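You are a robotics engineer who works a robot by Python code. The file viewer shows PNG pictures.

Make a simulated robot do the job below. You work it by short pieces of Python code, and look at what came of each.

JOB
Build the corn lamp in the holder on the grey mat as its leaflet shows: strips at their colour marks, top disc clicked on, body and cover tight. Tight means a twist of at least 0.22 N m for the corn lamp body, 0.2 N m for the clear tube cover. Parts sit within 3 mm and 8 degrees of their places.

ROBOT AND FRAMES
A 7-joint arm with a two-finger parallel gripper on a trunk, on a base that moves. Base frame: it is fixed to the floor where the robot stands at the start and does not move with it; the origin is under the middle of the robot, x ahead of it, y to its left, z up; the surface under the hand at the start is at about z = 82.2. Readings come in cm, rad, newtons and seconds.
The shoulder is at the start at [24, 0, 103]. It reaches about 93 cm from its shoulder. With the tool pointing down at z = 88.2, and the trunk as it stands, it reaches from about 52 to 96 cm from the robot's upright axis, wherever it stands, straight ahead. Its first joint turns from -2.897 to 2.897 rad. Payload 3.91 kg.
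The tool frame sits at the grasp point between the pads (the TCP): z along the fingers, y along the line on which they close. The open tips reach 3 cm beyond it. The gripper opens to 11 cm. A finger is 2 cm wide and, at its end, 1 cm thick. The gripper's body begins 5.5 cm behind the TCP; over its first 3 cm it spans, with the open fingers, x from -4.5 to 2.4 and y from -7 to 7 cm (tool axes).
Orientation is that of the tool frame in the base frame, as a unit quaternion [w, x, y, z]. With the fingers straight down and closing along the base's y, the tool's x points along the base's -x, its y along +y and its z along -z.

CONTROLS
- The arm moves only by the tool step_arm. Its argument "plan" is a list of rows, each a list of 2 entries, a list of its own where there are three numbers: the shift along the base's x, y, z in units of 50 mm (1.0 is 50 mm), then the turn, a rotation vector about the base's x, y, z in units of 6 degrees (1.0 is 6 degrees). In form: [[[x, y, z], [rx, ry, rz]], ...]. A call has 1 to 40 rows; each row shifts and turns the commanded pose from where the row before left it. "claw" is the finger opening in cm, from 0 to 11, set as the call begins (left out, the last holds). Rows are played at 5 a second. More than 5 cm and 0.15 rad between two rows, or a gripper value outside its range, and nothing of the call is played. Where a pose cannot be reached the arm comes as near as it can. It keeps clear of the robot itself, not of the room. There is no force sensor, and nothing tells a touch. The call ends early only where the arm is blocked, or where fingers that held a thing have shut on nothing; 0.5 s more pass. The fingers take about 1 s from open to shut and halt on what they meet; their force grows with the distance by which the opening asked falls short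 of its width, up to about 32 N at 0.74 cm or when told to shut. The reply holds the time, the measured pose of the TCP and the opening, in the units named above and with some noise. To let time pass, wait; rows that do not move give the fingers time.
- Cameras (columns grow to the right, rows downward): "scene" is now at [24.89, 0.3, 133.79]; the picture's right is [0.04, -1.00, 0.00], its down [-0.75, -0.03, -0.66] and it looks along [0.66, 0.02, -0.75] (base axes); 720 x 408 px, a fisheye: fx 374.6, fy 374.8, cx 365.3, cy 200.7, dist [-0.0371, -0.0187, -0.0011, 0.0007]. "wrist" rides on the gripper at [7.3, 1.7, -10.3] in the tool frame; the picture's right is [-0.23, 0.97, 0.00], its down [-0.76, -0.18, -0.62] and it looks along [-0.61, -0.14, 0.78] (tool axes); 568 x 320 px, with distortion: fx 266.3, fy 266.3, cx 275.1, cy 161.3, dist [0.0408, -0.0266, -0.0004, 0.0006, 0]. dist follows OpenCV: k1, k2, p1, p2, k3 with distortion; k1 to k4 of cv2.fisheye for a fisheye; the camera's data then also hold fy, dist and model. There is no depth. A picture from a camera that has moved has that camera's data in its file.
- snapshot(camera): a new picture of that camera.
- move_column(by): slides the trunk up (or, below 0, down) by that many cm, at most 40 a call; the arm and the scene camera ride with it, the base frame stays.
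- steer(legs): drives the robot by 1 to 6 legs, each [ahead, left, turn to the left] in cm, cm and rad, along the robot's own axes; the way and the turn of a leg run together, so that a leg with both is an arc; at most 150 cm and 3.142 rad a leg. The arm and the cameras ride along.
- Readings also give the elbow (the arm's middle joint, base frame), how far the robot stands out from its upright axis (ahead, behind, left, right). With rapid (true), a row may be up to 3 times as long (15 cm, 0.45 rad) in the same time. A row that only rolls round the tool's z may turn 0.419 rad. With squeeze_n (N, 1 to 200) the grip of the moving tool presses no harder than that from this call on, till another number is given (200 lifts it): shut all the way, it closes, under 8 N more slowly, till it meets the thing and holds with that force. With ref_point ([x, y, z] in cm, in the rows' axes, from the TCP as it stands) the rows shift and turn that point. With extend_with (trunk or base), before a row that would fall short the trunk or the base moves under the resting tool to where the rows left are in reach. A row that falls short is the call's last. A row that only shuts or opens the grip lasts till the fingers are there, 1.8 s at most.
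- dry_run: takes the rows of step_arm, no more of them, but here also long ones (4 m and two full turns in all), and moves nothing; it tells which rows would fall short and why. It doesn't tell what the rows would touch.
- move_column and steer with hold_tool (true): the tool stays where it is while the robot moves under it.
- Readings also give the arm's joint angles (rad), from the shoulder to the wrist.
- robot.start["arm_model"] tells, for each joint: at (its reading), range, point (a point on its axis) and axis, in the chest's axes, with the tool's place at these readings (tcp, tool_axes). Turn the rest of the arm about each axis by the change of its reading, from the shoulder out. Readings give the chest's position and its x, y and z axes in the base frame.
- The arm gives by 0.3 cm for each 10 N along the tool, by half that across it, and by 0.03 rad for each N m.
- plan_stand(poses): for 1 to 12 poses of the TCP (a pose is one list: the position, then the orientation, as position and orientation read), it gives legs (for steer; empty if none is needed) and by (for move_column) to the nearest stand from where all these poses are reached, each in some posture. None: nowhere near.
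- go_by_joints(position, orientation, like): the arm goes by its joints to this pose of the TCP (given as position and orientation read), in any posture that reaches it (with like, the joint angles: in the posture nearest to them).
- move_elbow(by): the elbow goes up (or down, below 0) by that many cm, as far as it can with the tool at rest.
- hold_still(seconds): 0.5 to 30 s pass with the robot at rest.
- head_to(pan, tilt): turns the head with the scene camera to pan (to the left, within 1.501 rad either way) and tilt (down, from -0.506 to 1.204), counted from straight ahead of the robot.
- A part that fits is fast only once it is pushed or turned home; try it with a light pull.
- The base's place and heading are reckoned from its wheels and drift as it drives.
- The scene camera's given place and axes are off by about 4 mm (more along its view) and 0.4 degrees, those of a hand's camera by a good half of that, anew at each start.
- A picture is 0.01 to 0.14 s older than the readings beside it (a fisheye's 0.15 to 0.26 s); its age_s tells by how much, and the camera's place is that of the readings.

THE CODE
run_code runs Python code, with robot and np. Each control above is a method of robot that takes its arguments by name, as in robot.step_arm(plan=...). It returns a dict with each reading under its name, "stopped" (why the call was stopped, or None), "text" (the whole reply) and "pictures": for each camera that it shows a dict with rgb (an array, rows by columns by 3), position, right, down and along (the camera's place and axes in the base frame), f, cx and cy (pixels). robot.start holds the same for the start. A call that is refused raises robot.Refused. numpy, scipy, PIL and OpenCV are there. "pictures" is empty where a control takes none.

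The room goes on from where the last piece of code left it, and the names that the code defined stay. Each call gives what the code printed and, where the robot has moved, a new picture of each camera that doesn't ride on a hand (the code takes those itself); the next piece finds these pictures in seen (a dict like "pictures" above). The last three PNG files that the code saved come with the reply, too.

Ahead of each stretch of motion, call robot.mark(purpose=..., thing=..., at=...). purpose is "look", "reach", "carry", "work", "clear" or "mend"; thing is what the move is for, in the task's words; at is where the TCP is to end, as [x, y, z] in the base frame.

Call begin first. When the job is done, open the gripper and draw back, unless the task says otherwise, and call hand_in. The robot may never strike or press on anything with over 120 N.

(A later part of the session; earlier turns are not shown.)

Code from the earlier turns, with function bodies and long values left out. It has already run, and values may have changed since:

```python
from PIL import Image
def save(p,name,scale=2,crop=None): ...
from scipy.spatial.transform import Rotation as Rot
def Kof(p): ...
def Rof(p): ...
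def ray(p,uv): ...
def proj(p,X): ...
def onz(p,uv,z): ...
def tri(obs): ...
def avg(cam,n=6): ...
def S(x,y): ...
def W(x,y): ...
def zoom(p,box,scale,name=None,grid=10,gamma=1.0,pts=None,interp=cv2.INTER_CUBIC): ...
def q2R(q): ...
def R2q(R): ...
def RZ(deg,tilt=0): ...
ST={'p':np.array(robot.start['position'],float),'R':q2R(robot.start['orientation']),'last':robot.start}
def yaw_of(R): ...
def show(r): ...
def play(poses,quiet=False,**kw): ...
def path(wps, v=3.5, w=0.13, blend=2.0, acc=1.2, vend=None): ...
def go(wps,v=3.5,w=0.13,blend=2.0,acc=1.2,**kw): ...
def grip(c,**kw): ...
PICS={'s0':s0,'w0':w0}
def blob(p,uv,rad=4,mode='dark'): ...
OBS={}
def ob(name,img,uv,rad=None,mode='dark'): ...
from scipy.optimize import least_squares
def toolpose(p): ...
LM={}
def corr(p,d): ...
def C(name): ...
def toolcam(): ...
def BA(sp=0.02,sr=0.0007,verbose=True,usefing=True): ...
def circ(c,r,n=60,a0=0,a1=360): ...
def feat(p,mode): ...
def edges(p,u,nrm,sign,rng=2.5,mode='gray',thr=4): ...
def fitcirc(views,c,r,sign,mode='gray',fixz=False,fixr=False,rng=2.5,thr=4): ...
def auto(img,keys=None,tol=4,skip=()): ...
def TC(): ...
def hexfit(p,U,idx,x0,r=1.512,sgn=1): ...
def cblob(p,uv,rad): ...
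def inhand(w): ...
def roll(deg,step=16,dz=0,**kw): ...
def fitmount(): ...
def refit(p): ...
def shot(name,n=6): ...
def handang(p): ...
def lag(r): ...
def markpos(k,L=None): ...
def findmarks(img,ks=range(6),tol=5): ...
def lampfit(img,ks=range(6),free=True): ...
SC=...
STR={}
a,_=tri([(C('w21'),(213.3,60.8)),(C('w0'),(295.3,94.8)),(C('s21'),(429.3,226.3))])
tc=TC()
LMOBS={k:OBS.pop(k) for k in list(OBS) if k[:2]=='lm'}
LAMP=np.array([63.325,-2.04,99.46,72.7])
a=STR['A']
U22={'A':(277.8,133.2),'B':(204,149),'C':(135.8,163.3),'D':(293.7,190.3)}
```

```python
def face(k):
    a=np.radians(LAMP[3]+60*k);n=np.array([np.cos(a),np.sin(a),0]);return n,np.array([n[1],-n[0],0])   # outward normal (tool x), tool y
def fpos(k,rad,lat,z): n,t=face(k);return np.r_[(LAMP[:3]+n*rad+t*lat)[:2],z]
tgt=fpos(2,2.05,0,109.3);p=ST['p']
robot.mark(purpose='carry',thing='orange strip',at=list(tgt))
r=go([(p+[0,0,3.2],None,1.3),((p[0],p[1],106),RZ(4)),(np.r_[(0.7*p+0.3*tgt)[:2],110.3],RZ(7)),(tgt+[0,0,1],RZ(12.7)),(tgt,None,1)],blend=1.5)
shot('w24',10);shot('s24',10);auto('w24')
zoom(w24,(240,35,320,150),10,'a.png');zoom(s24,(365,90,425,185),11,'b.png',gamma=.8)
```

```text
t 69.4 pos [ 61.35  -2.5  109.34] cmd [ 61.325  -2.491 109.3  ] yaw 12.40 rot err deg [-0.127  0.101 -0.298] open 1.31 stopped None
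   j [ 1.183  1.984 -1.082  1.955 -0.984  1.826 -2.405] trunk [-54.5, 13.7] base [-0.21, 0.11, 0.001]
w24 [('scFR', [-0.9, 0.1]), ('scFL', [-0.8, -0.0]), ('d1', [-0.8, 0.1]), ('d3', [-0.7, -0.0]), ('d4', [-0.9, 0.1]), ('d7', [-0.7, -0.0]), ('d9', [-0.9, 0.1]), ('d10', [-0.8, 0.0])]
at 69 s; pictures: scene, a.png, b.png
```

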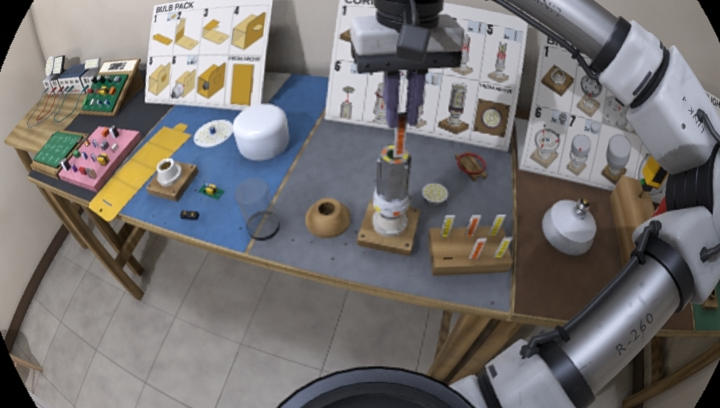

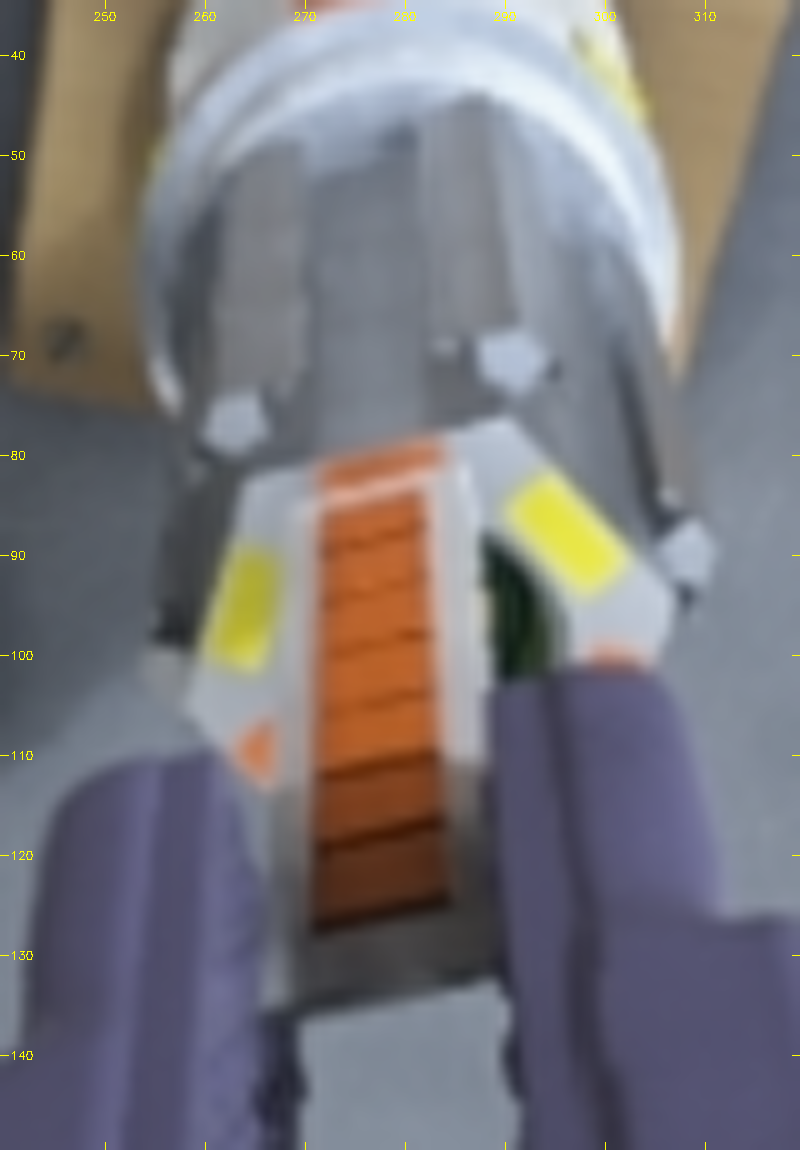

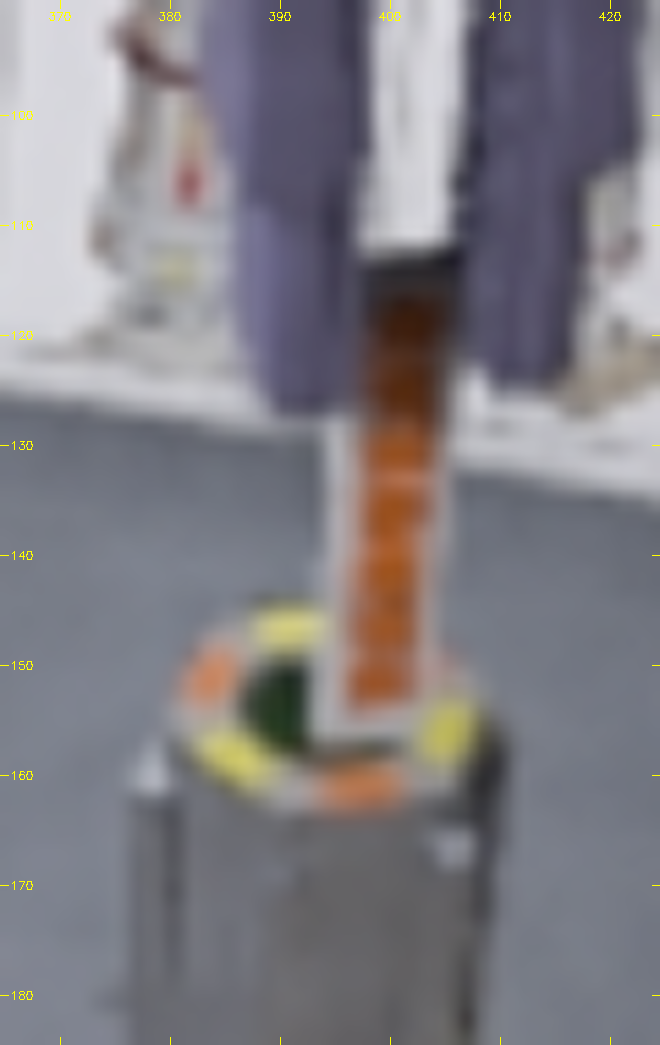

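```python
auto('s24');auto('s22');BA(sp=0.04,sr=0.0012,verbose=False)
L,m=lampfit('w24',free=False)
for s in ['s18','s22','s24']:
    ks=[0,1,2,3,4,5] if s!='s24' else [0,1,2,3]
    U=np.array([blob(PICS[s],proj(C(s),markpos(k)),4.2,'orange') for k in ks]);print(s,(U-proj(C(s),markpos(ks))).mean(0))
    for k,u in zip(ks,U): LMOBS.setdefault('lm%d'%k,{})[s]=u
for k,u in m.items(): LMOBS['lm%d'%k]['w24']=u
def lampall():
    def f(x): return np.concatenate([(proj(C(i),markpos(int(k[2]),x))-u)*(1 if i[0]=='w' else .6) for k,o in LMOBS.items() for i,u in o.items()])
    s=least_squares(f,LAMP,loss='soft_l1',f_scale=.3);print('lamp',s.x,np.abs(s.fun).mean());return s.x
LAMP=lampall()
def loc(X,k): n,t=face(k);d=np.array(X)-LAMP[:3];return np.stack([d@n,d@t,d[...,2]],-1)
b,e=tri([(C('w24'),(277.8,83.0)),(C('s24'),(398.6,157))]);print('bottom front',loc(b,2),e)
t,e=tri([(C('w24'),(278.3,134.8)),(C('s24'),(402.2,112.3))]);print('top back',loc(t,2),e)
def TP(w):
    p=C(w);q=TC();Rt=Rot.from_matrix(Rof(p)@Rof(q).T);return p['position']-Rt.apply(q['position']),Rt
print('tool',loc(TP('w24')[0],2),np.degrees((TP('w24')[1]*ST['R'].inv()).as_rotvec()))
def onplane(w,uv,k,rad):
    p=C(w);d=np.atleast_2d(ray(p,uv));n,t=face(k);s=(rad-(p['position']-LAMP[:3])@n)/(d@n);return loc(p['position']+d*s[:,None],k)
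print('lips',onplane('w24',[(270.3,60),(281.7,60)],2,2.2),'floor',onplane('w24',[(275,51.3)],2,1.8))
print('rib top w21',loc(onz(C('w21'),[(275,74),(269.3,77.3),(272.3,82.7),(275.3,81.8),(266.2,80.8),(268,78),(270.7,83)],LAMP[2]-.75),2))
zoom(w21,(255,65,320,110),20,'a.png',gamma=1.2);zoom(w9,(225,115,330,175),12,'b.png',gamma=1.2)
```

```text
s24 [('scFR', [-0.1, 0.0]), ('scFL', [0.1, 0.1]), ('d4', [-0.0, -0.0]), ('d8', [0.1, 0.1]), ('d9', [-0.0, 0.1]), ('d10', [0.1, 0.0]), ('d12', [0.2, 0.1])]
s22 [('scFR', [-0.1, -0.0]), ('scFL', [0.0, 0.2]), ('scBR', [-0.2, -0.4]), ('d4', [-0.1, 0.0]), ('d8', [0.0, 0.1]), ('d9', [-0.1, 0.1]), ('d10', [0.1, -0.1]), ('d12', [0.1, 0.1])]
w [-0.228 -0.171 -0.15 ] [0.041 0.172 0.223] sd [0.02  0.046 0.06 ] [0.056 0.063 0.071]
s [-0.168  0.071  0.181] [-0.208 -0.054  0.267] fing [0.987 2.995]
{'s0': 0.73, 's18': 0.44, 's21': 0.24, 's22': 0.51, 's24': 0.25, 'w0': 0.71, 'w1': 0.41, 'w10': 0.37, 'w11': 0.45, 'w12': 0.37, 'w13': 0.23, 'w14': 0.37, 'w15': 0.53, 'w16': 0.72, 'w17': 0.37, 'w18': 0.41, 'w19': 0.27, 'w2': 0.23, 'w21': 0.42, 'w22': 0.52, 'w24': 0.21, 'w3': 0.5, 'w4': 0.25, 'w5': 0.5, 'w6': 0.39, 'w7': 0.39, 'w8': 0.34, 'w9': 0.79, 'fing': 0.68, 'prior': 0.57, 'flatsc': 0.83, 'flatbm': 0.41}
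w24 marks [1, 3] lamp [63.351 -2.049 99.462 72.771] res 0.0795
s18 [0.245 0.204]
s22 [0.194 0.154]
s24 [0.203 0.041]
lamp [63.347 -2.071 99.389 72.502] 0.17429297336907115
bottom front [1.967 0.031 1.187] [array([-0.8, -0.1]), array([-0.4, -0.1])]
top back [2.154 0.035 8.54 ] [array([-0.7, -0.1]), array([-0.3, -0.1])]
tool [2.017 0.067 9.977] [-0.061  0.185 -0.249]
lips [[ 2.2   -0.478 -3.656]
 [ 2.2    0.531 -2.926]] floor [[ 1.8   -0.136 -7.262]]
rib top w21 [[ 2.188  1.287 -0.75 ]
 [ 2.223  0.928 -0.75 ]
 [ 1.881  0.882 -0.75 ]
 [ 1.825  1.047 -0.75 ]
 [ 2.165  0.672 -0.75 ]
 [ 2.233  0.847 -0.75 ]
 [ 1.919  0.8   -0.75 ]]
at 69 s; pictures: a.png, b.png
```

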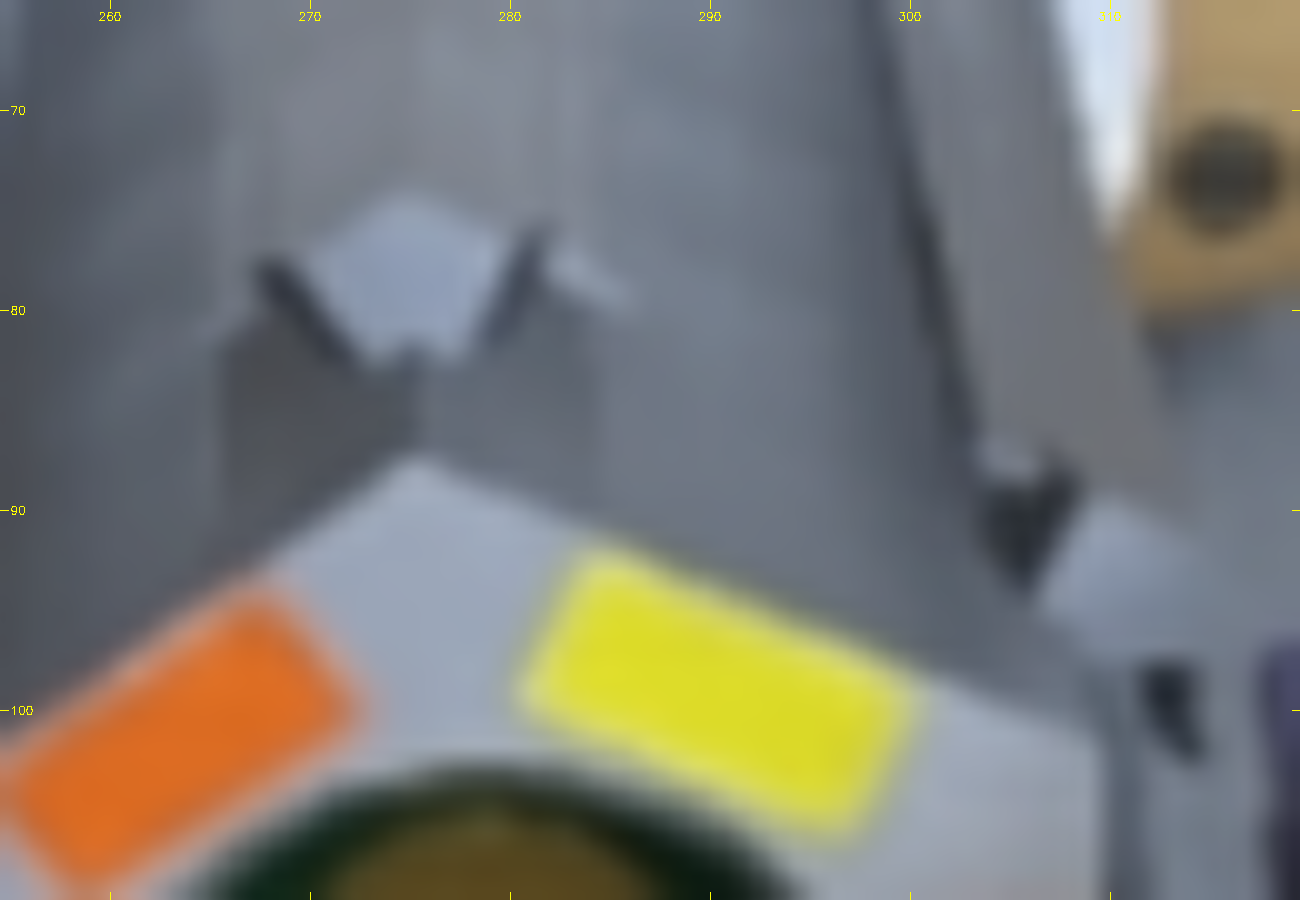

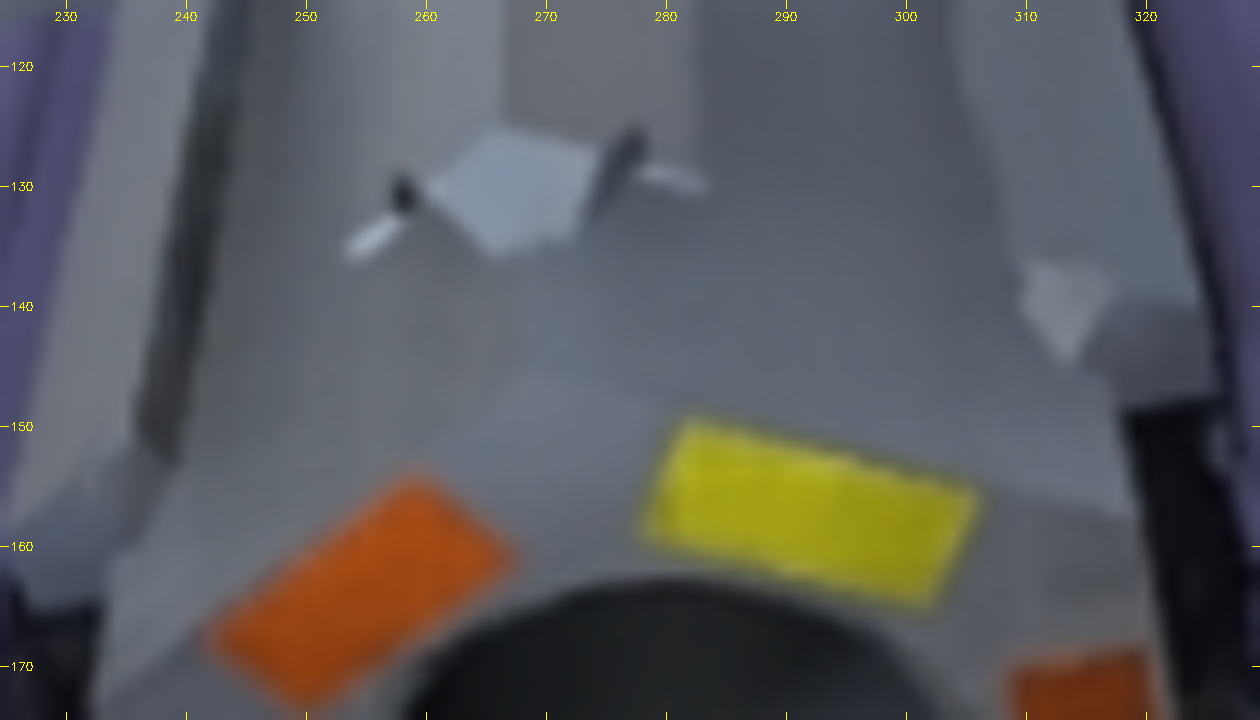

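```python
LAMP=np.array([63.345,-2.06,99.43,72.65])
SL=7.2;TH=0.18
def strip_in_hand(ub,ut,zt):
    tc=TC();B=onz(tc,ub,zt+SL);T=onz(tc,ut,zt)+[TH,0,0];ax=(B-T)/np.linalg.norm(B-T)
    print('in hand: bottom front',B,'top front',T,'lean deg',np.degrees(ax[:2]));return B,ax
def rel(w):
    L,m=lampfit(w,free=False);P,R=TP(w);return P-(L[:3]-LAMP[:3]),R
def aimR(k,ax,gain=(1,.7)):
    n,t=face(k);Rf=Rot.from_matrix(np.c_[n,t,[0,0,-1]]);a=np.array([ax[0]*gain[0],ax[1]*gain[1],ax[2]]);return Rf*Rot.from_rotvec(np.cross(a,[0,0,1]))
B,ax=strip_in_hand((277.7,82.9),(278.1,134.3),1.72)
P,R=rel('w24');off=ST['p']-P;print('off',off,'bottom now',loc(P+R.apply(B),2))
k=2;Rd=aimR(k,ax)
def cmdfor(rad,lat,dz): return fpos(k,rad,lat,LAMP[2]+dz)-Rd.apply(B)+off
robot.mark(purpose='carry',thing='orange strip',at=list(cmdfor(2.02,0,-5.8)))
r=go([(cmdfor(2.22,0,0.35),Rd,.5),(cmdfor(2.2,0,-0.2),Rd,.4),(cmdfor(2.02,0,-0.45),Rd,.2)],acc=.3,blend=.1)
shot('w25',10);shot('s25',10)
P,R=rel('w25');print('off',ST['p']-P,'bottom now',loc(P+R.apply(B),k))
zoom(w25,(245,55,315,145),12,'a.png');zoom(s25,(365,100,425,185),11,'b.png',gamma=.8)
```

```text
in hand: bottom front [-0.144  0.005  8.92 ] top front [ 0.15  -0.038  1.72 ] lean deg [-2.336  0.339]
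w24 marks [1, 3] lamp [63.364 -2.049 99.433 72.731] res 0.096
off [-0.019 -0.037 -0.063] bottom now [1.925 0.055 1.012]
t 70.9 pos [ 61.55  -2.37 107.77] cmd [ 61.562  -2.459 107.836] yaw 12.29 rot err deg [ 0.04  -0.116 -0.362] open 1.31 stopped None
   j [ 1.173  1.986 -1.126  1.96  -0.983  1.817 -2.409] trunk [-54.5, 13.7] base [-0.21, 0.11, 0.001]
w25 marks [1] lamp [63.271 -2.08  99.43  72.65 ] res 0.0
off [-0.054 -0.095  0.054] bottom now [ 1.979  0.059 -0.566]
at 71 s; pictures: scene, a.png, b.png
```

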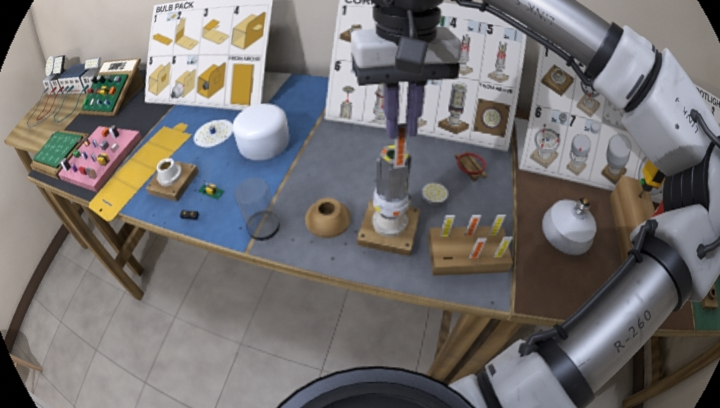

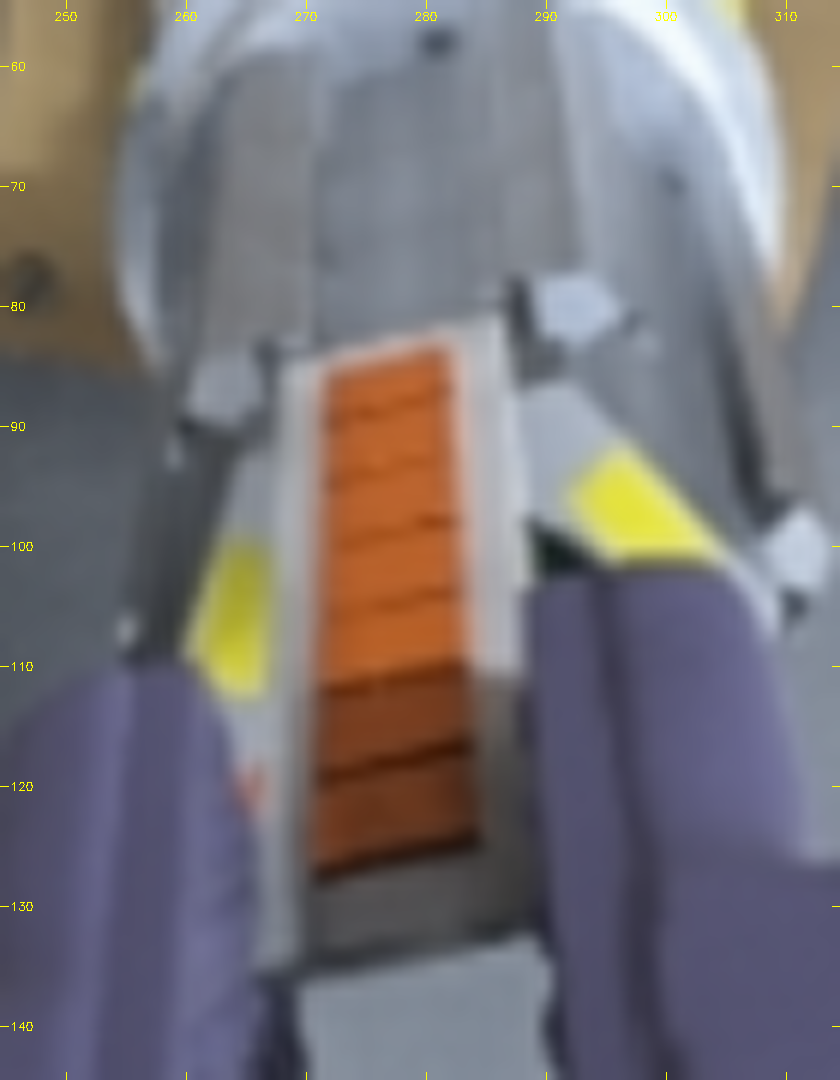

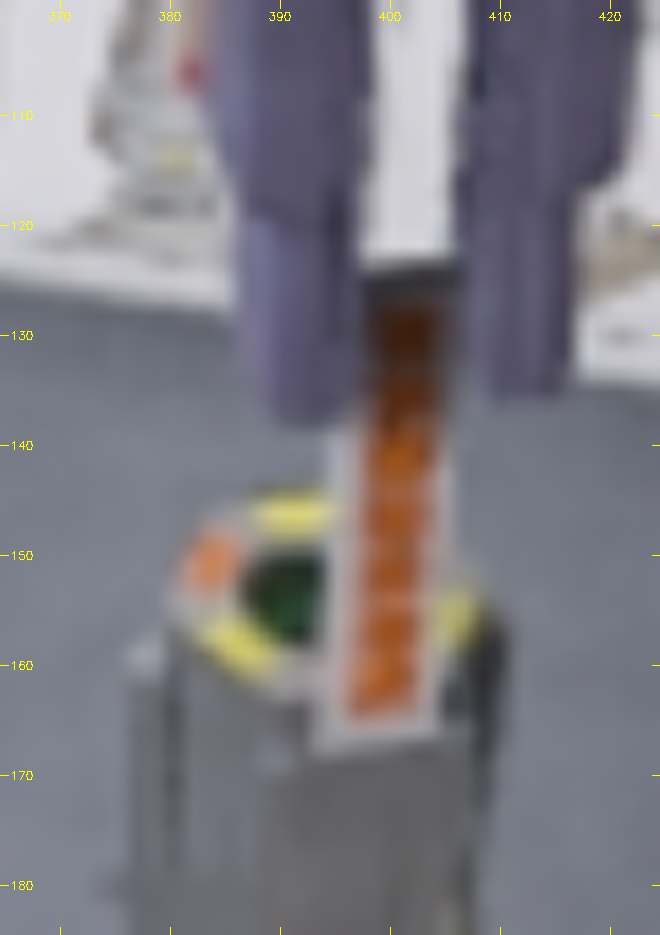

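```python
n,t=face(k)
r=go([(ST['p']+[0,0,-1.5]+n*0.02,None,.45)],acc=.3)
shot('w26',8);zoom(w26,(245,55,315,145),12,'a.png')
def ledc(p):
    a=p['rgb'].astype(float)[70:135,266:290];f=(a[...,0]-a[...,2])/(a[...,0]+a[...,2]+10);w=np.clip((f-.2)/.15,0,1);w[:,:3]=0;w[:,-4:]=0
    col=w[:,9:14].mean(1);ys=np.where(col>.5)[0];yy=np.arange(len(col))+70
    return ys[0]+70,ys[-1]+70,round(col.sum(),2),round((col*yy).sum()/col.sum(),2)
print(ledc(w25),ledc(w26))
```

```text
t 72.2 pos [ 61.54  -2.54 106.5 ] cmd [ 61.543  -2.464 106.336] yaw 12.29 rot err deg [ 0.154 -0.103 -0.364] open 1.31 stopped None
   j [ 1.176  1.963 -1.147  1.984 -1.005  1.798 -2.403] trunk [-54.5, 13.7] base [-0.21, 0.11, 0.001]
(np.int64(85), np.int64(126), np.float64(41.64), np.float64(105.47)) (np.int64(85), np.int64(126), np.float64(41.63), np.float64(105.48))
at 72 s; pictures: scene, a.png
```

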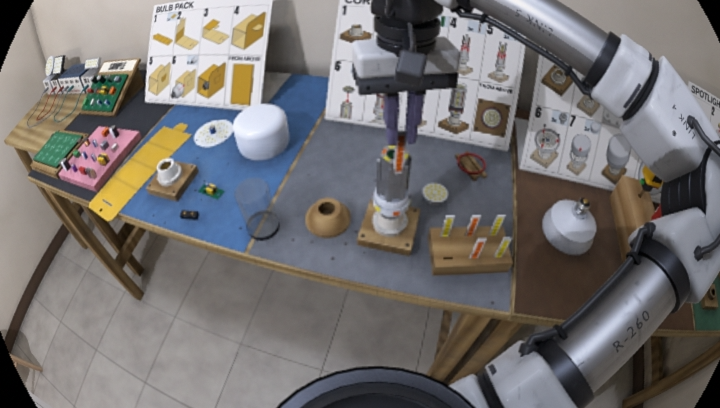

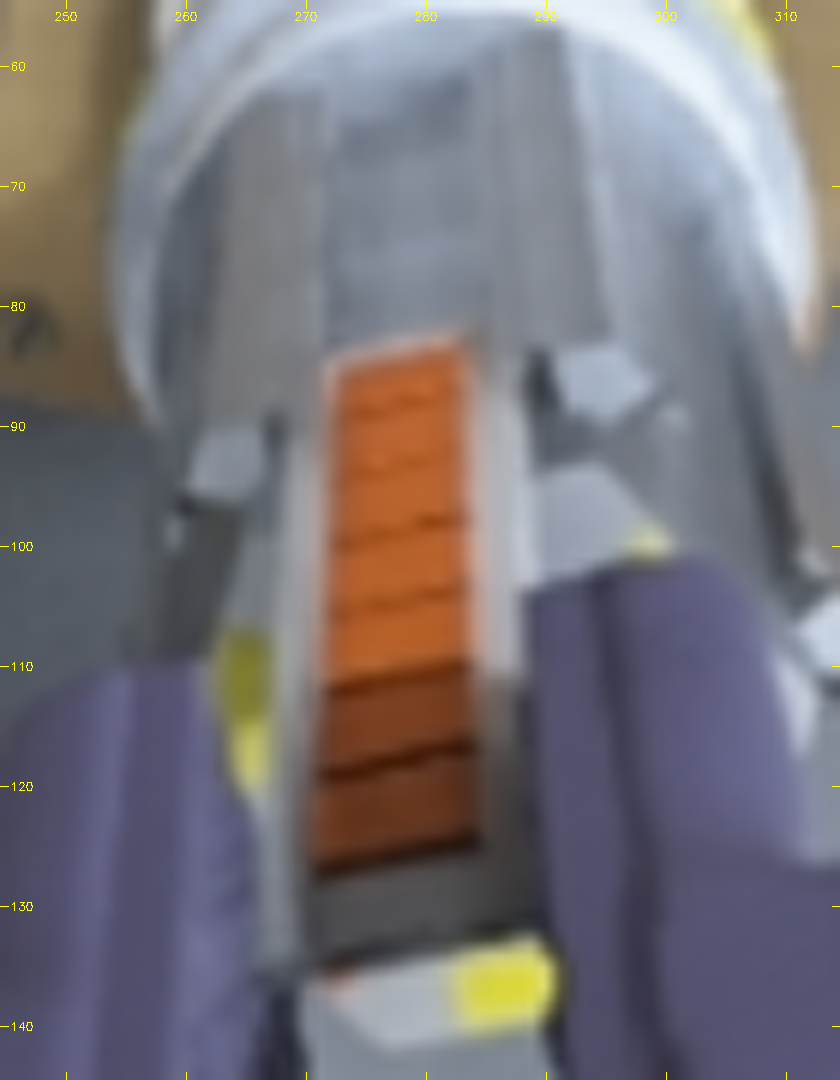

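```python
r=go([(np.r_[(ST['p']+t*0.05)[:2],102.62],None,.9)],acc=.4)
shot('w27',6);print(ledc(w27))
robot.mark(purpose='clear',thing='orange strip',at=list(ST['p']))
grip(3.0)
shot('w28',8);shot('s28',8)
Image.fromarray(np.hstack([zoom(w27,(235,55,325,160),8),zoom(w28,(235,55,325,160),8)])).save('a.png');zoom(s28,(365,130,425,225),10,'b.png',gamma=.8)
```

```text
t 73.8 pos [ 61.43  -2.35 102.75] cmd [ 61.532  -2.415 102.62 ] yaw 12.29 rot err deg [ 0.053 -0.23  -0.362] open 1.31 stopped None
   j [ 1.18   1.916 -1.203  2.053 -1.065  1.745 -2.381] trunk [-54.5, 13.7] base [-0.21, 0.11, 0.001]
(np.int64(86), np.int64(126), np.float64(40.91), np.float64(105.87))
t 74.7 pos [ 61.53  -2.55 102.67] cmd [ 61.532  -2.415 102.62 ] yaw 12.29 rot err deg [ 0.053 -0.23  -0.362] open 3.02 stopped None
   j [ 1.182  1.916 -1.201  2.053 -1.066  1.745 -2.381] trunk [-54.5, 13.7] base [-0.21, 0.11, 0.001]
at 75 s; pictures: scene, a.png, b.png
```

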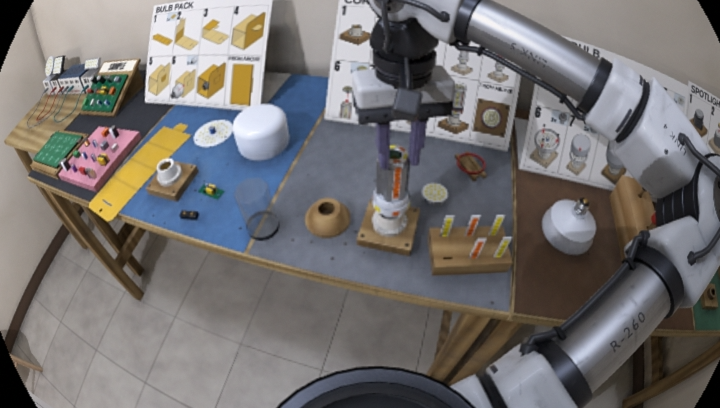

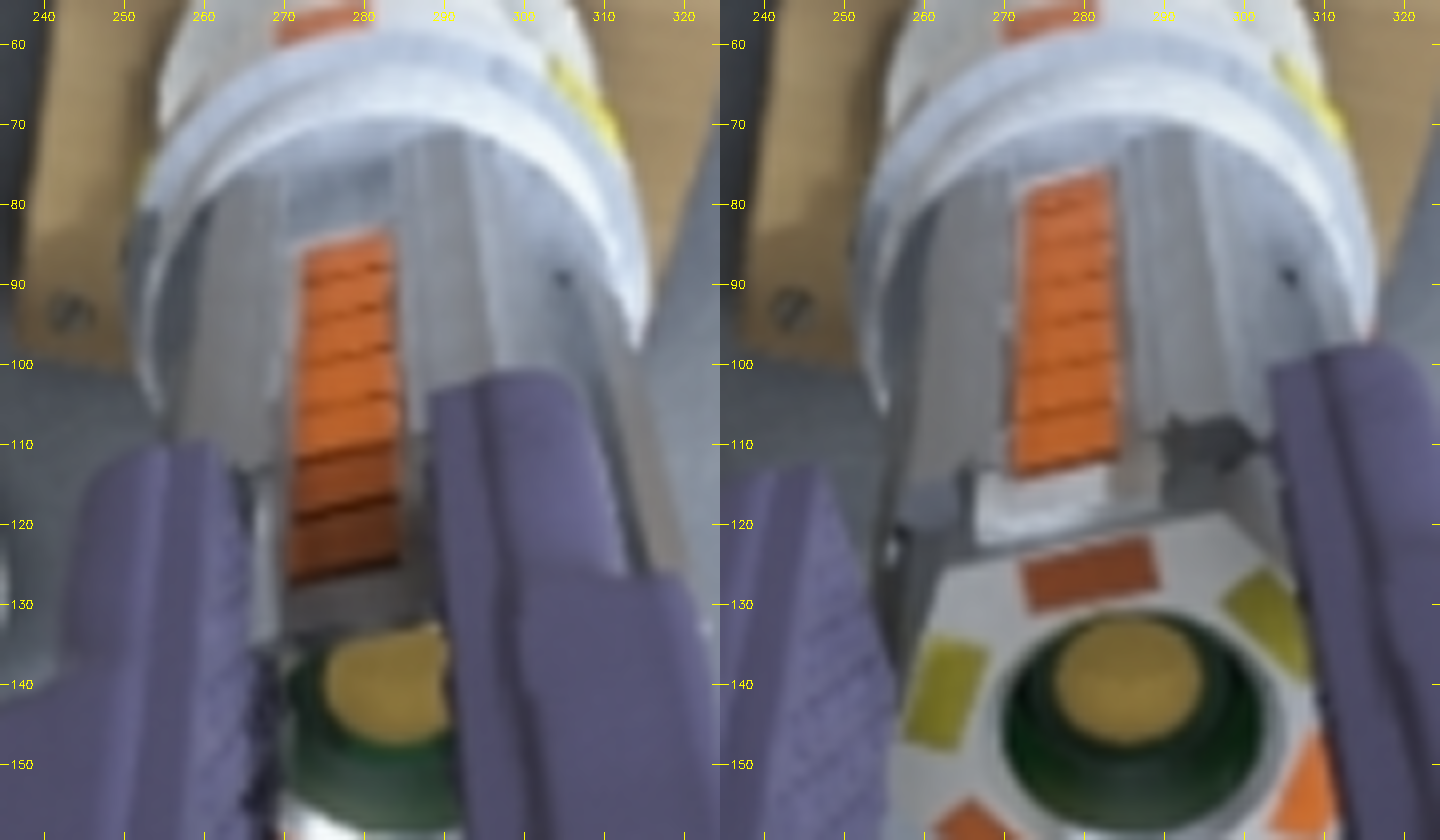

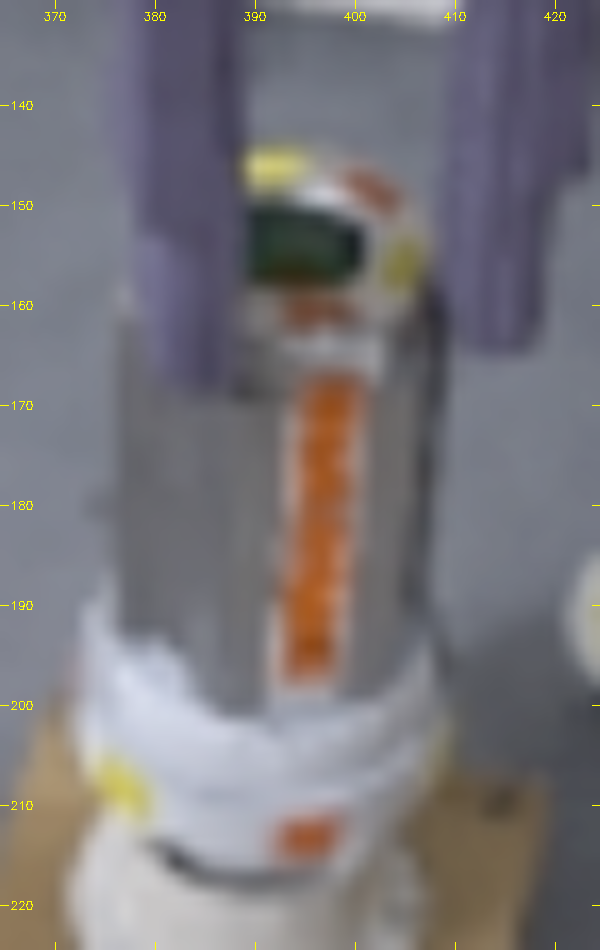

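```python
L,m=lampfit('w28',free=False);d=loc(L[:3],2)
print('top',onplane('w28',[(278,121)],2,1.83+d[0])-d,'bottom',onplane('w28',[(277.5,75.3)],2,2.01+d[0])-d)
def topick(nm,col,y0):
    a=STR[nm];p=ST['p'].copy();y1=2.2
    robot.mark(purpose='reach',thing=col+' strip',at=[a[0],a[1],91.9])
    pts=[p+[0,0,2.0],np.r_[(p[:2]+a[:2])/2,104.6],np.r_[a[:2],102.5],np.r_[a[:2],95.5]]
    fr=[0.04,0.38,0.72,1.0]
    return go([(q,RZ(y0+(y1-y0)*f)) for q,f in zip(pts,fr)]+[(np.r_[a[:2],91.9],None,1.3)],blend=1.8,w=0.147,claw=3.0)
r=topick('B','orange',12.7)
shot('w29',8);zoom(w29,(235,60,325,160),8,'b.png')
```

```text
w28 marks [2, 3, 4, 5] lamp [63.431 -2.098 99.397 72.436] res 0.6809999999999999
top [[ 1.83  -0.1   -0.199]] bottom [[ 2.01  -0.094 -7.663]]
t 77.5 pos [ 55.95 -15.42  92.02] cmd [ 56.008 -15.262  91.9  ] yaw 2.06 rot err deg [ 0.227  0.119 -0.138] open 3.02 stopped None
   j [ 1.611  1.738 -1.361  2.274 -1.306  1.62  -2.491] trunk [-54.5, 13.7] base [-0.21, 0.11, 0.001]
at 77 s; pictures: scene, b.png
```

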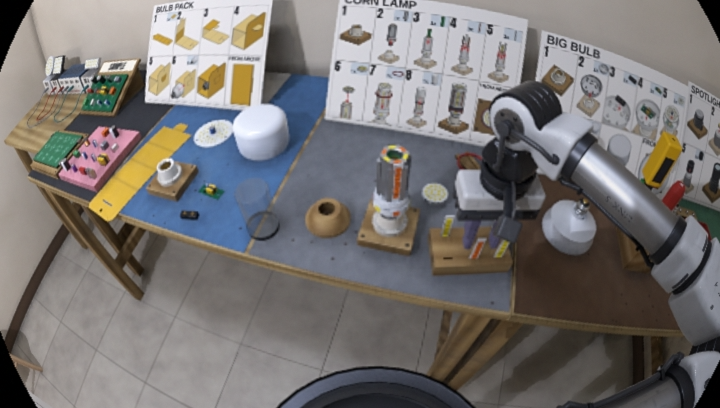

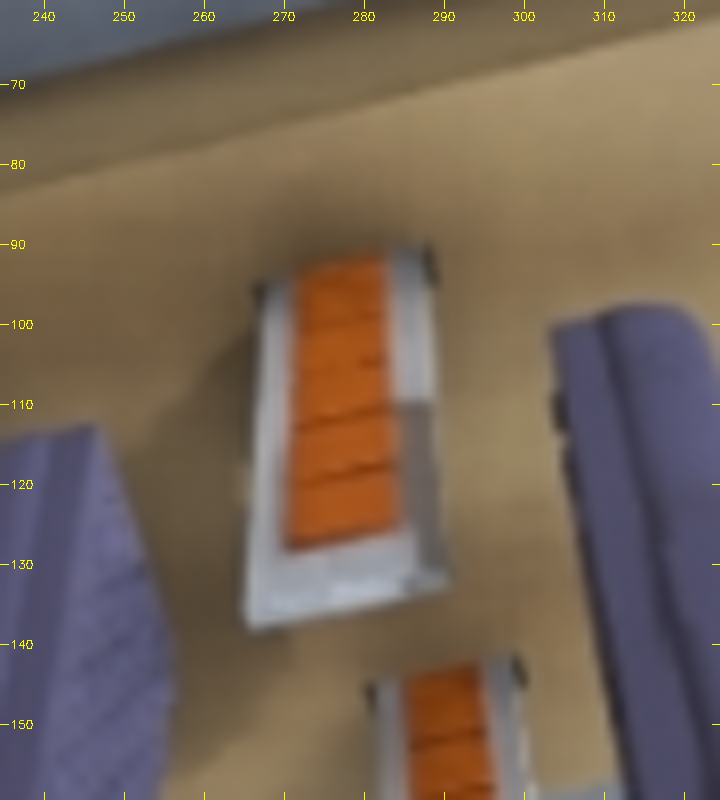

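```python
def faceyaw(k):
    y=LAMP[3]+60*k-180
    while y>40: y-=360
    while y<-320: y+=360
    return y
BN=np.array([-0.14,0,8.92]);AXN=np.array([-np.radians(2.0),0,1])
def tohover(k,col):
    Rd=aimR(k,AXN);tgt=fpos(k,2.2,0,LAMP[2]+0.7)-Rd.apply(BN);p=ST['p'].copy();y0=2.2;y1=faceyaw(k)
    robot.mark(purpose='carry',thing=col+' strip',at=list(np.r_[tgt[:2],102.6]))
    Y=lambda f:RZ(y0+(y1-y0)*f)
    ps=path([(p+[0,0,3.0],None,1.5),((p[0],p[1],106),Y(.33)),(np.r_[(0.7*p+0.3*tgt)[:2],110.3],Y(.55)),(tgt+[0,0,1.2],Rot.from_euler('z',-(y1-y0)*.03,degrees=True)*Rd),(tgt,Rd,1.5)],blend=1.3,w=0.147)
    if len(ps)>40:
        ps=ps[:3]+ps[3:-2][::-1][::2][::-1]+ps[-2:];return play(ps,rapid=True)
    return play(ps)
grip(0,squeeze_n=10)
k=4;zt=ST['last']['position'][2]-90.14;print('zt',zt)
r=tohover(k,'orange')
shot('w30',10);shot('s30',10);auto('w30')
zoom(w30,(245,55,315,145),12,'a.png');zoom(s30,(375,80,435,175),11,'b.png',gamma=.8)
```

```text
t 79.4 pos [ 55.98 -15.39  92.02] cmd [ 56.008 -15.262  91.9  ] yaw 2.06 rot err deg [ 0.227  0.119 -0.138] open 1.35 stopped None
   j [ 1.611  1.738 -1.361  2.272 -1.306  1.62  -2.489] trunk [-54.5, 13.7] base [-0.21, 0.11, 0.001]
zt 1.8799999999999955
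t 86.3 pos [ 64.74  -3.45 109.08] cmd [ 64.719  -3.552 109.049] yaw 132.71 rot err deg [-0.105  0.045  0.063] open 1.34 stopped None
   j [ 1.173  2.049 -1.173  1.876 -1.023  1.766  1.677] trunk [-54.5, 13.7] base [-0.21, 0.11, 0.001]
w30 [('d2', [-0.7, 0.5]), ('d6', [-0.9, 0.3]), ('d7', [-0.6, 0.3])]
at 86 s; pictures: scene, a.png, b.png
```

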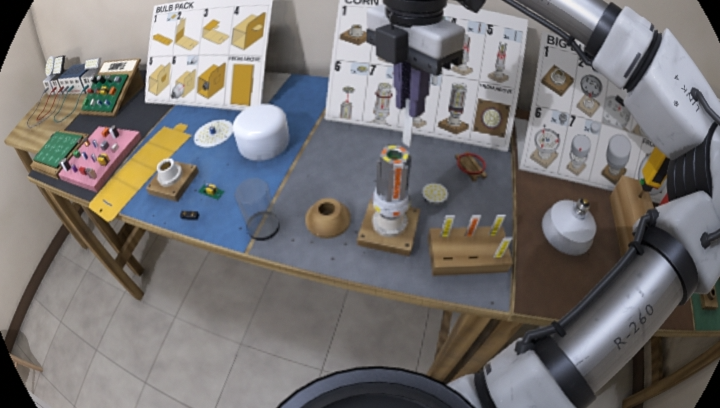

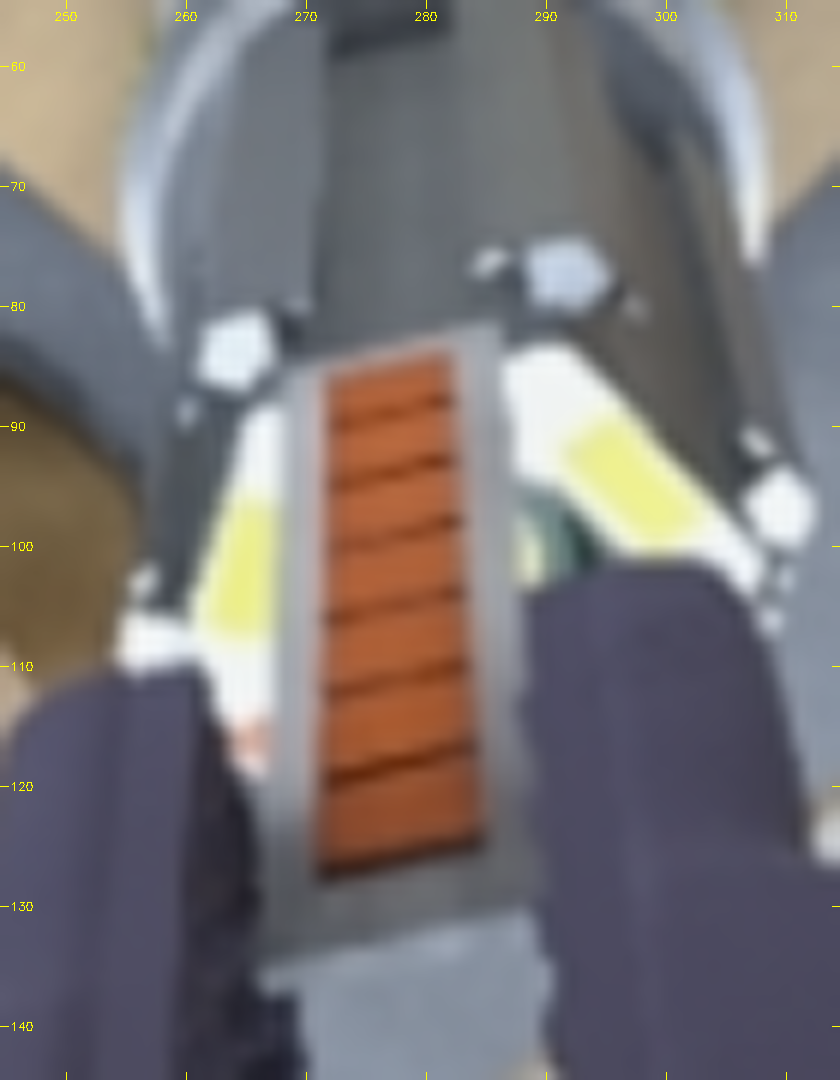

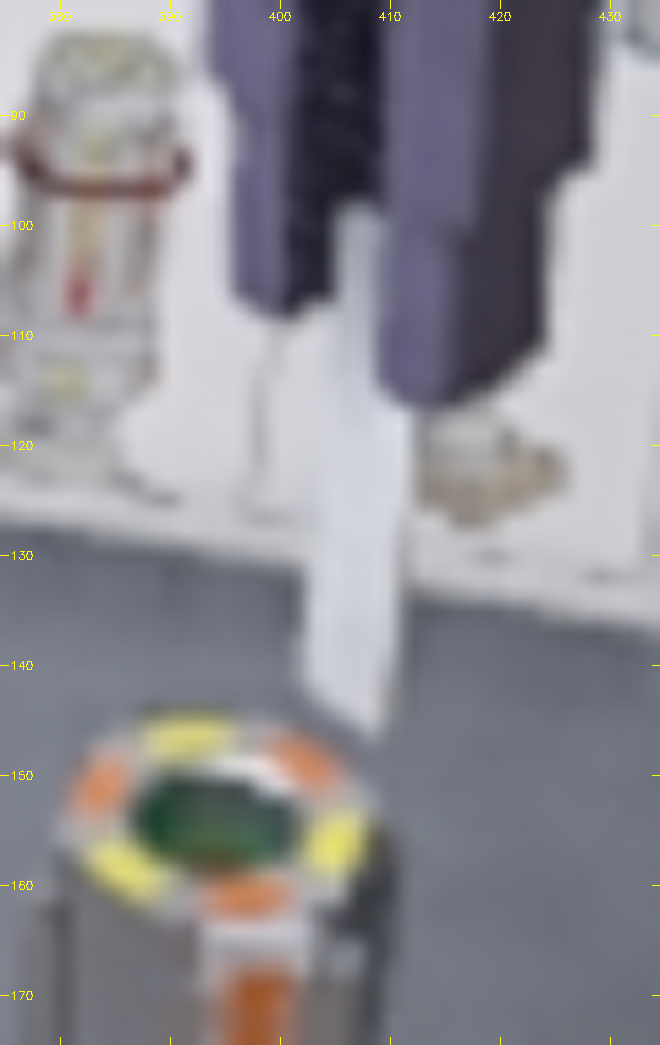

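```python
auto('s30');
for kk,u in findmarks('w30').items(): LMOBS['lm%d'%kk]['w30']=u
BA(sp=0.04,sr=0.0012,verbose=False);lampall()
n,t=face(k)
def f(X): return np.r_[proj(C('w30'),X)-(277.8,83.3),proj(C('s30'),X-n*TH)-(405.3,144.7)]
s=least_squares(f,LAMP[:3]);P,R=TP('w30');print(loc(s.x,k),s.fun,'in hand',R.inv().apply(s.x-P))
B,ax=strip_in_hand((277.8,83.3),(278.1,134.3),1.8)
P,R=rel('w30');off=ST['p']-P;print('off',off,'bottom now',loc(P+R.apply(B),k))
print('ribs',loc(onz(C('w30'),[(264.3,84),(291.8,77.5)],LAMP[2]-.75),k),loc(onz(C('w24'),[(263.2,76.7),(290.7,70.5)],LAMP[2]-.75),2))
```

```text
s30 [('scFR', [-0.2, -0.0]), ('scFL', [-0.0, 0.1]), ('d4', [-0.1, -0.0]), ('d8', [0.0, 0.1]), ('d9', [-0.1, 0.1]), ('d10', [0.0, -0.1]), ('d12', [0.1, 0.1])]
w [-0.23  -0.172 -0.151] [0.041 0.183 0.222] sd [0.02  0.046 0.059] [0.055 0.062 0.071]
s [-0.16   0.075  0.181] [-0.204 -0.063  0.269] fing [0.987 2.996]
{'s0': 0.73, 's18': 0.44, 's21': 0.23, 's22': 0.49, 's24': 0.23, 's30': 0.3, 'w0': 0.72, 'w1': 0.41, 'w10': 0.37, 'w11': 0.45, 'w12': 0.39, 'w13': 0.22, 'w14': 0.38, 'w15': 0.53, 'w16': 0.71, 'w17': 0.38, 'w18': 0.42, 'w19': 0.27, 'w2': 0.23, 'w21': 0.41, 'w22': 0.53, 'w24': 0.22, 'w3': 0.5, 'w30': 0.34, 'w4': 0.25, 'w5': 0.51, 'w6': 0.39, 'w7': 0.39, 'w8': 0.34, 'w9': 0.79, 'fing': 0.7, 'prior': 0.56, 'flatsc': 0.83, 'flatbm': 0.41}
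lamp [63.334 -2.063 99.412 72.512] 0.2016641895867115
[2.127 0.032 0.623] [ 0.221 -0.208 -0.529 -0.226] in hand [-0.203  0.019  9.018]
in hand: bottom front [-0.208  0.001  9.   ] top front [ 0.1   -0.047  1.8  ] lean deg [-2.443  0.383]
w30 marks [3] lamp [63.285 -1.94  99.43  72.65 ] res 0.0
off [-0.056  0.094 -0.023] bottom now [2.251 0.051 0.641]
ribs [[ 1.811 -1.161 -0.75 ]
 [ 1.821  1.095 -0.75 ]] [[ 1.971 -1.096 -0.75 ]
 [ 1.944  1.148 -0.75 ]]
at 86 s; pictures: none, as the robot has not moved
```

```python
def relribs(w,k,uL,uR):
    d=loc(onz(C(w),[uL,uR],LAMP[2]-.75),k);print('ribs',d[:,:2].ravel());d=d.mean(0)-[1.975,0,0];n,t=face(k);P,R=TP(w);return P-n*d[0]-t*d[1],R
def enter(w,k,ub,ut,uL,uR,zt):
    global B,ax,off,Rd
    B,ax=strip_in_hand(ub,ut,zt);P,R=relribs(w,k,uL,uR);print('bottom now',loc(P+R.apply(B),k))
    off=ST['p']+ST['R'].apply(B)-(P+R.apply(B));Rd=aimR(k,ax,(1,.3));print('off',off)
    c=lambda rad,dz:fpos(k,rad,0,LAMP[2]+dz)-Rd.apply(B)+off
    return go([(c(2.2,-0.15),Rd,.45),(c(2.0,-0.45),Rd,.2),(c(2.0,-1.0),Rd,.3),(c(2.02,-1.9),Rd,.45)],acc=.3,blend=.1)
r=enter('w30',4,(277.8,83.3),(278.1,134.3),(264.3,84),(291.8,77.5),1.8)
shot('w31',8);zoom(w31,(245,55,315,145),10,'a.png');print(ledc(w30),ledc(w31))
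```

```text
in hand: bottom front [-0.208  0.001  9.   ] top front [ 0.1   -0.047  1.8  ] lean deg [-2.443  0.383]
ribs [ 1.811 -1.161  1.821  1.095]
bottom now [2.281 0.047 0.641]
off [-0.065  0.138 -0.023]
t 88.4 pos [ 64.47  -3.27 106.59] cmd [ 64.516  -3.289 106.507] yaw 132.46 rot err deg [ 0.172 -0.086 -0.187] open 1.34 stopped None
   j [ 1.183  2.025 -1.203  1.941 -1.052  1.714  1.71 ] trunk [-54.5, 13.7] base [-0.21, 0.11, 0.001]
(np.int64(86), np.int64(126), np.float64(40.96), np.float64(105.78)) (np.int64(85), np.int64(126), np.float64(42.16), np.float64(105.08))
at 88 s; pictures: scene, a.png
```

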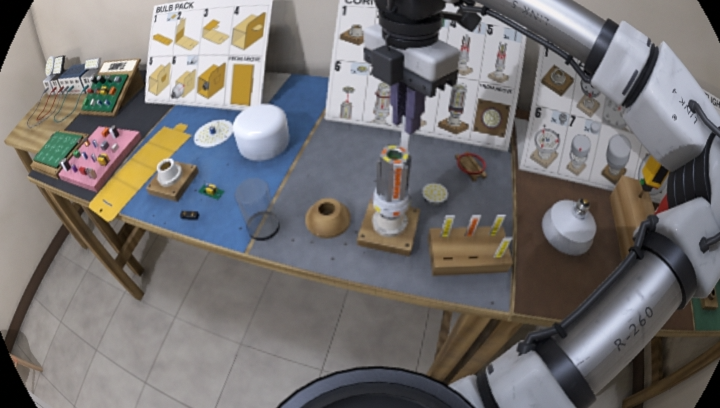

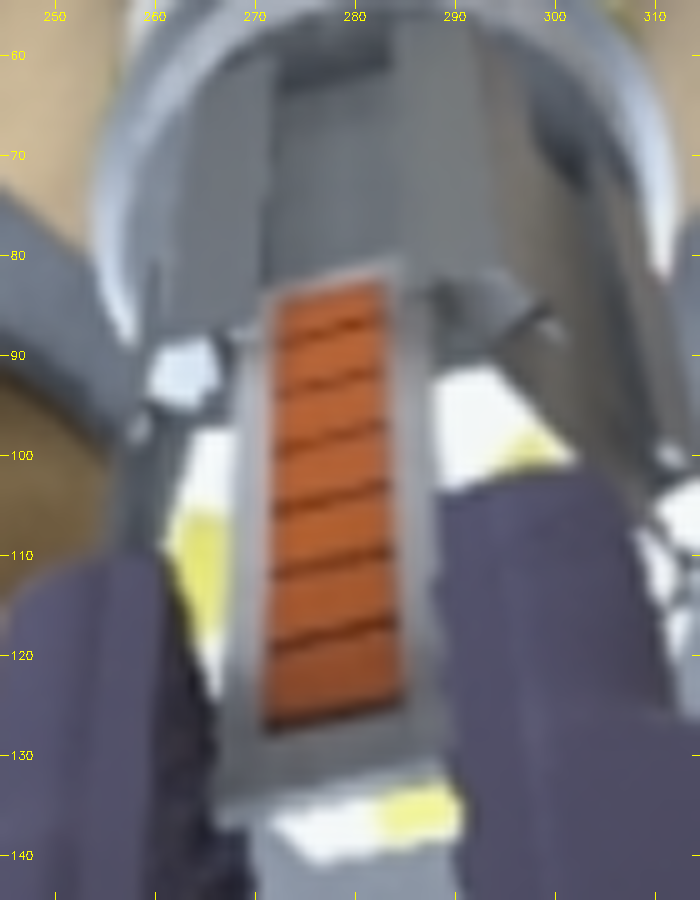

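```python
def finish(k,col,dr=0,dl=0,nm='wx'):
    n,t=face(k);p=ST['p']+n*dr+t*dl
    go([(p-[0,0,1.0],None,.7),(np.r_[p[:2],102.62],None,.9)],acc=.4,blend=.3)
    q=avg('wrist',3)
    robot.mark(purpose='clear',thing=col+' strip',at=list(ST['p']))
    grip(3.0,quiet=True);w=shot(nm,8)
    Image.fromarray(np.hstack([zoom(q,(240,60,320,155),8),zoom(w,(240,60,320,155),8)])).save('a.png')
finish(4,'orange',0.09,0.0,'w32')
```

```text
t 90.0 pos [ 64.5   -3.38 102.79] cmd [ 64.577  -3.355 102.62 ] yaw 132.31 rot err deg [ 0.279 -0.135 -0.336] open 1.34 stopped None
   j [ 1.189  1.986 -1.264  2.004 -1.108  1.653  1.731] trunk [-54.5, 13.7] base [-0.21, 0.11, 0.001]
at 91 s; pictures: scene, a.png
```

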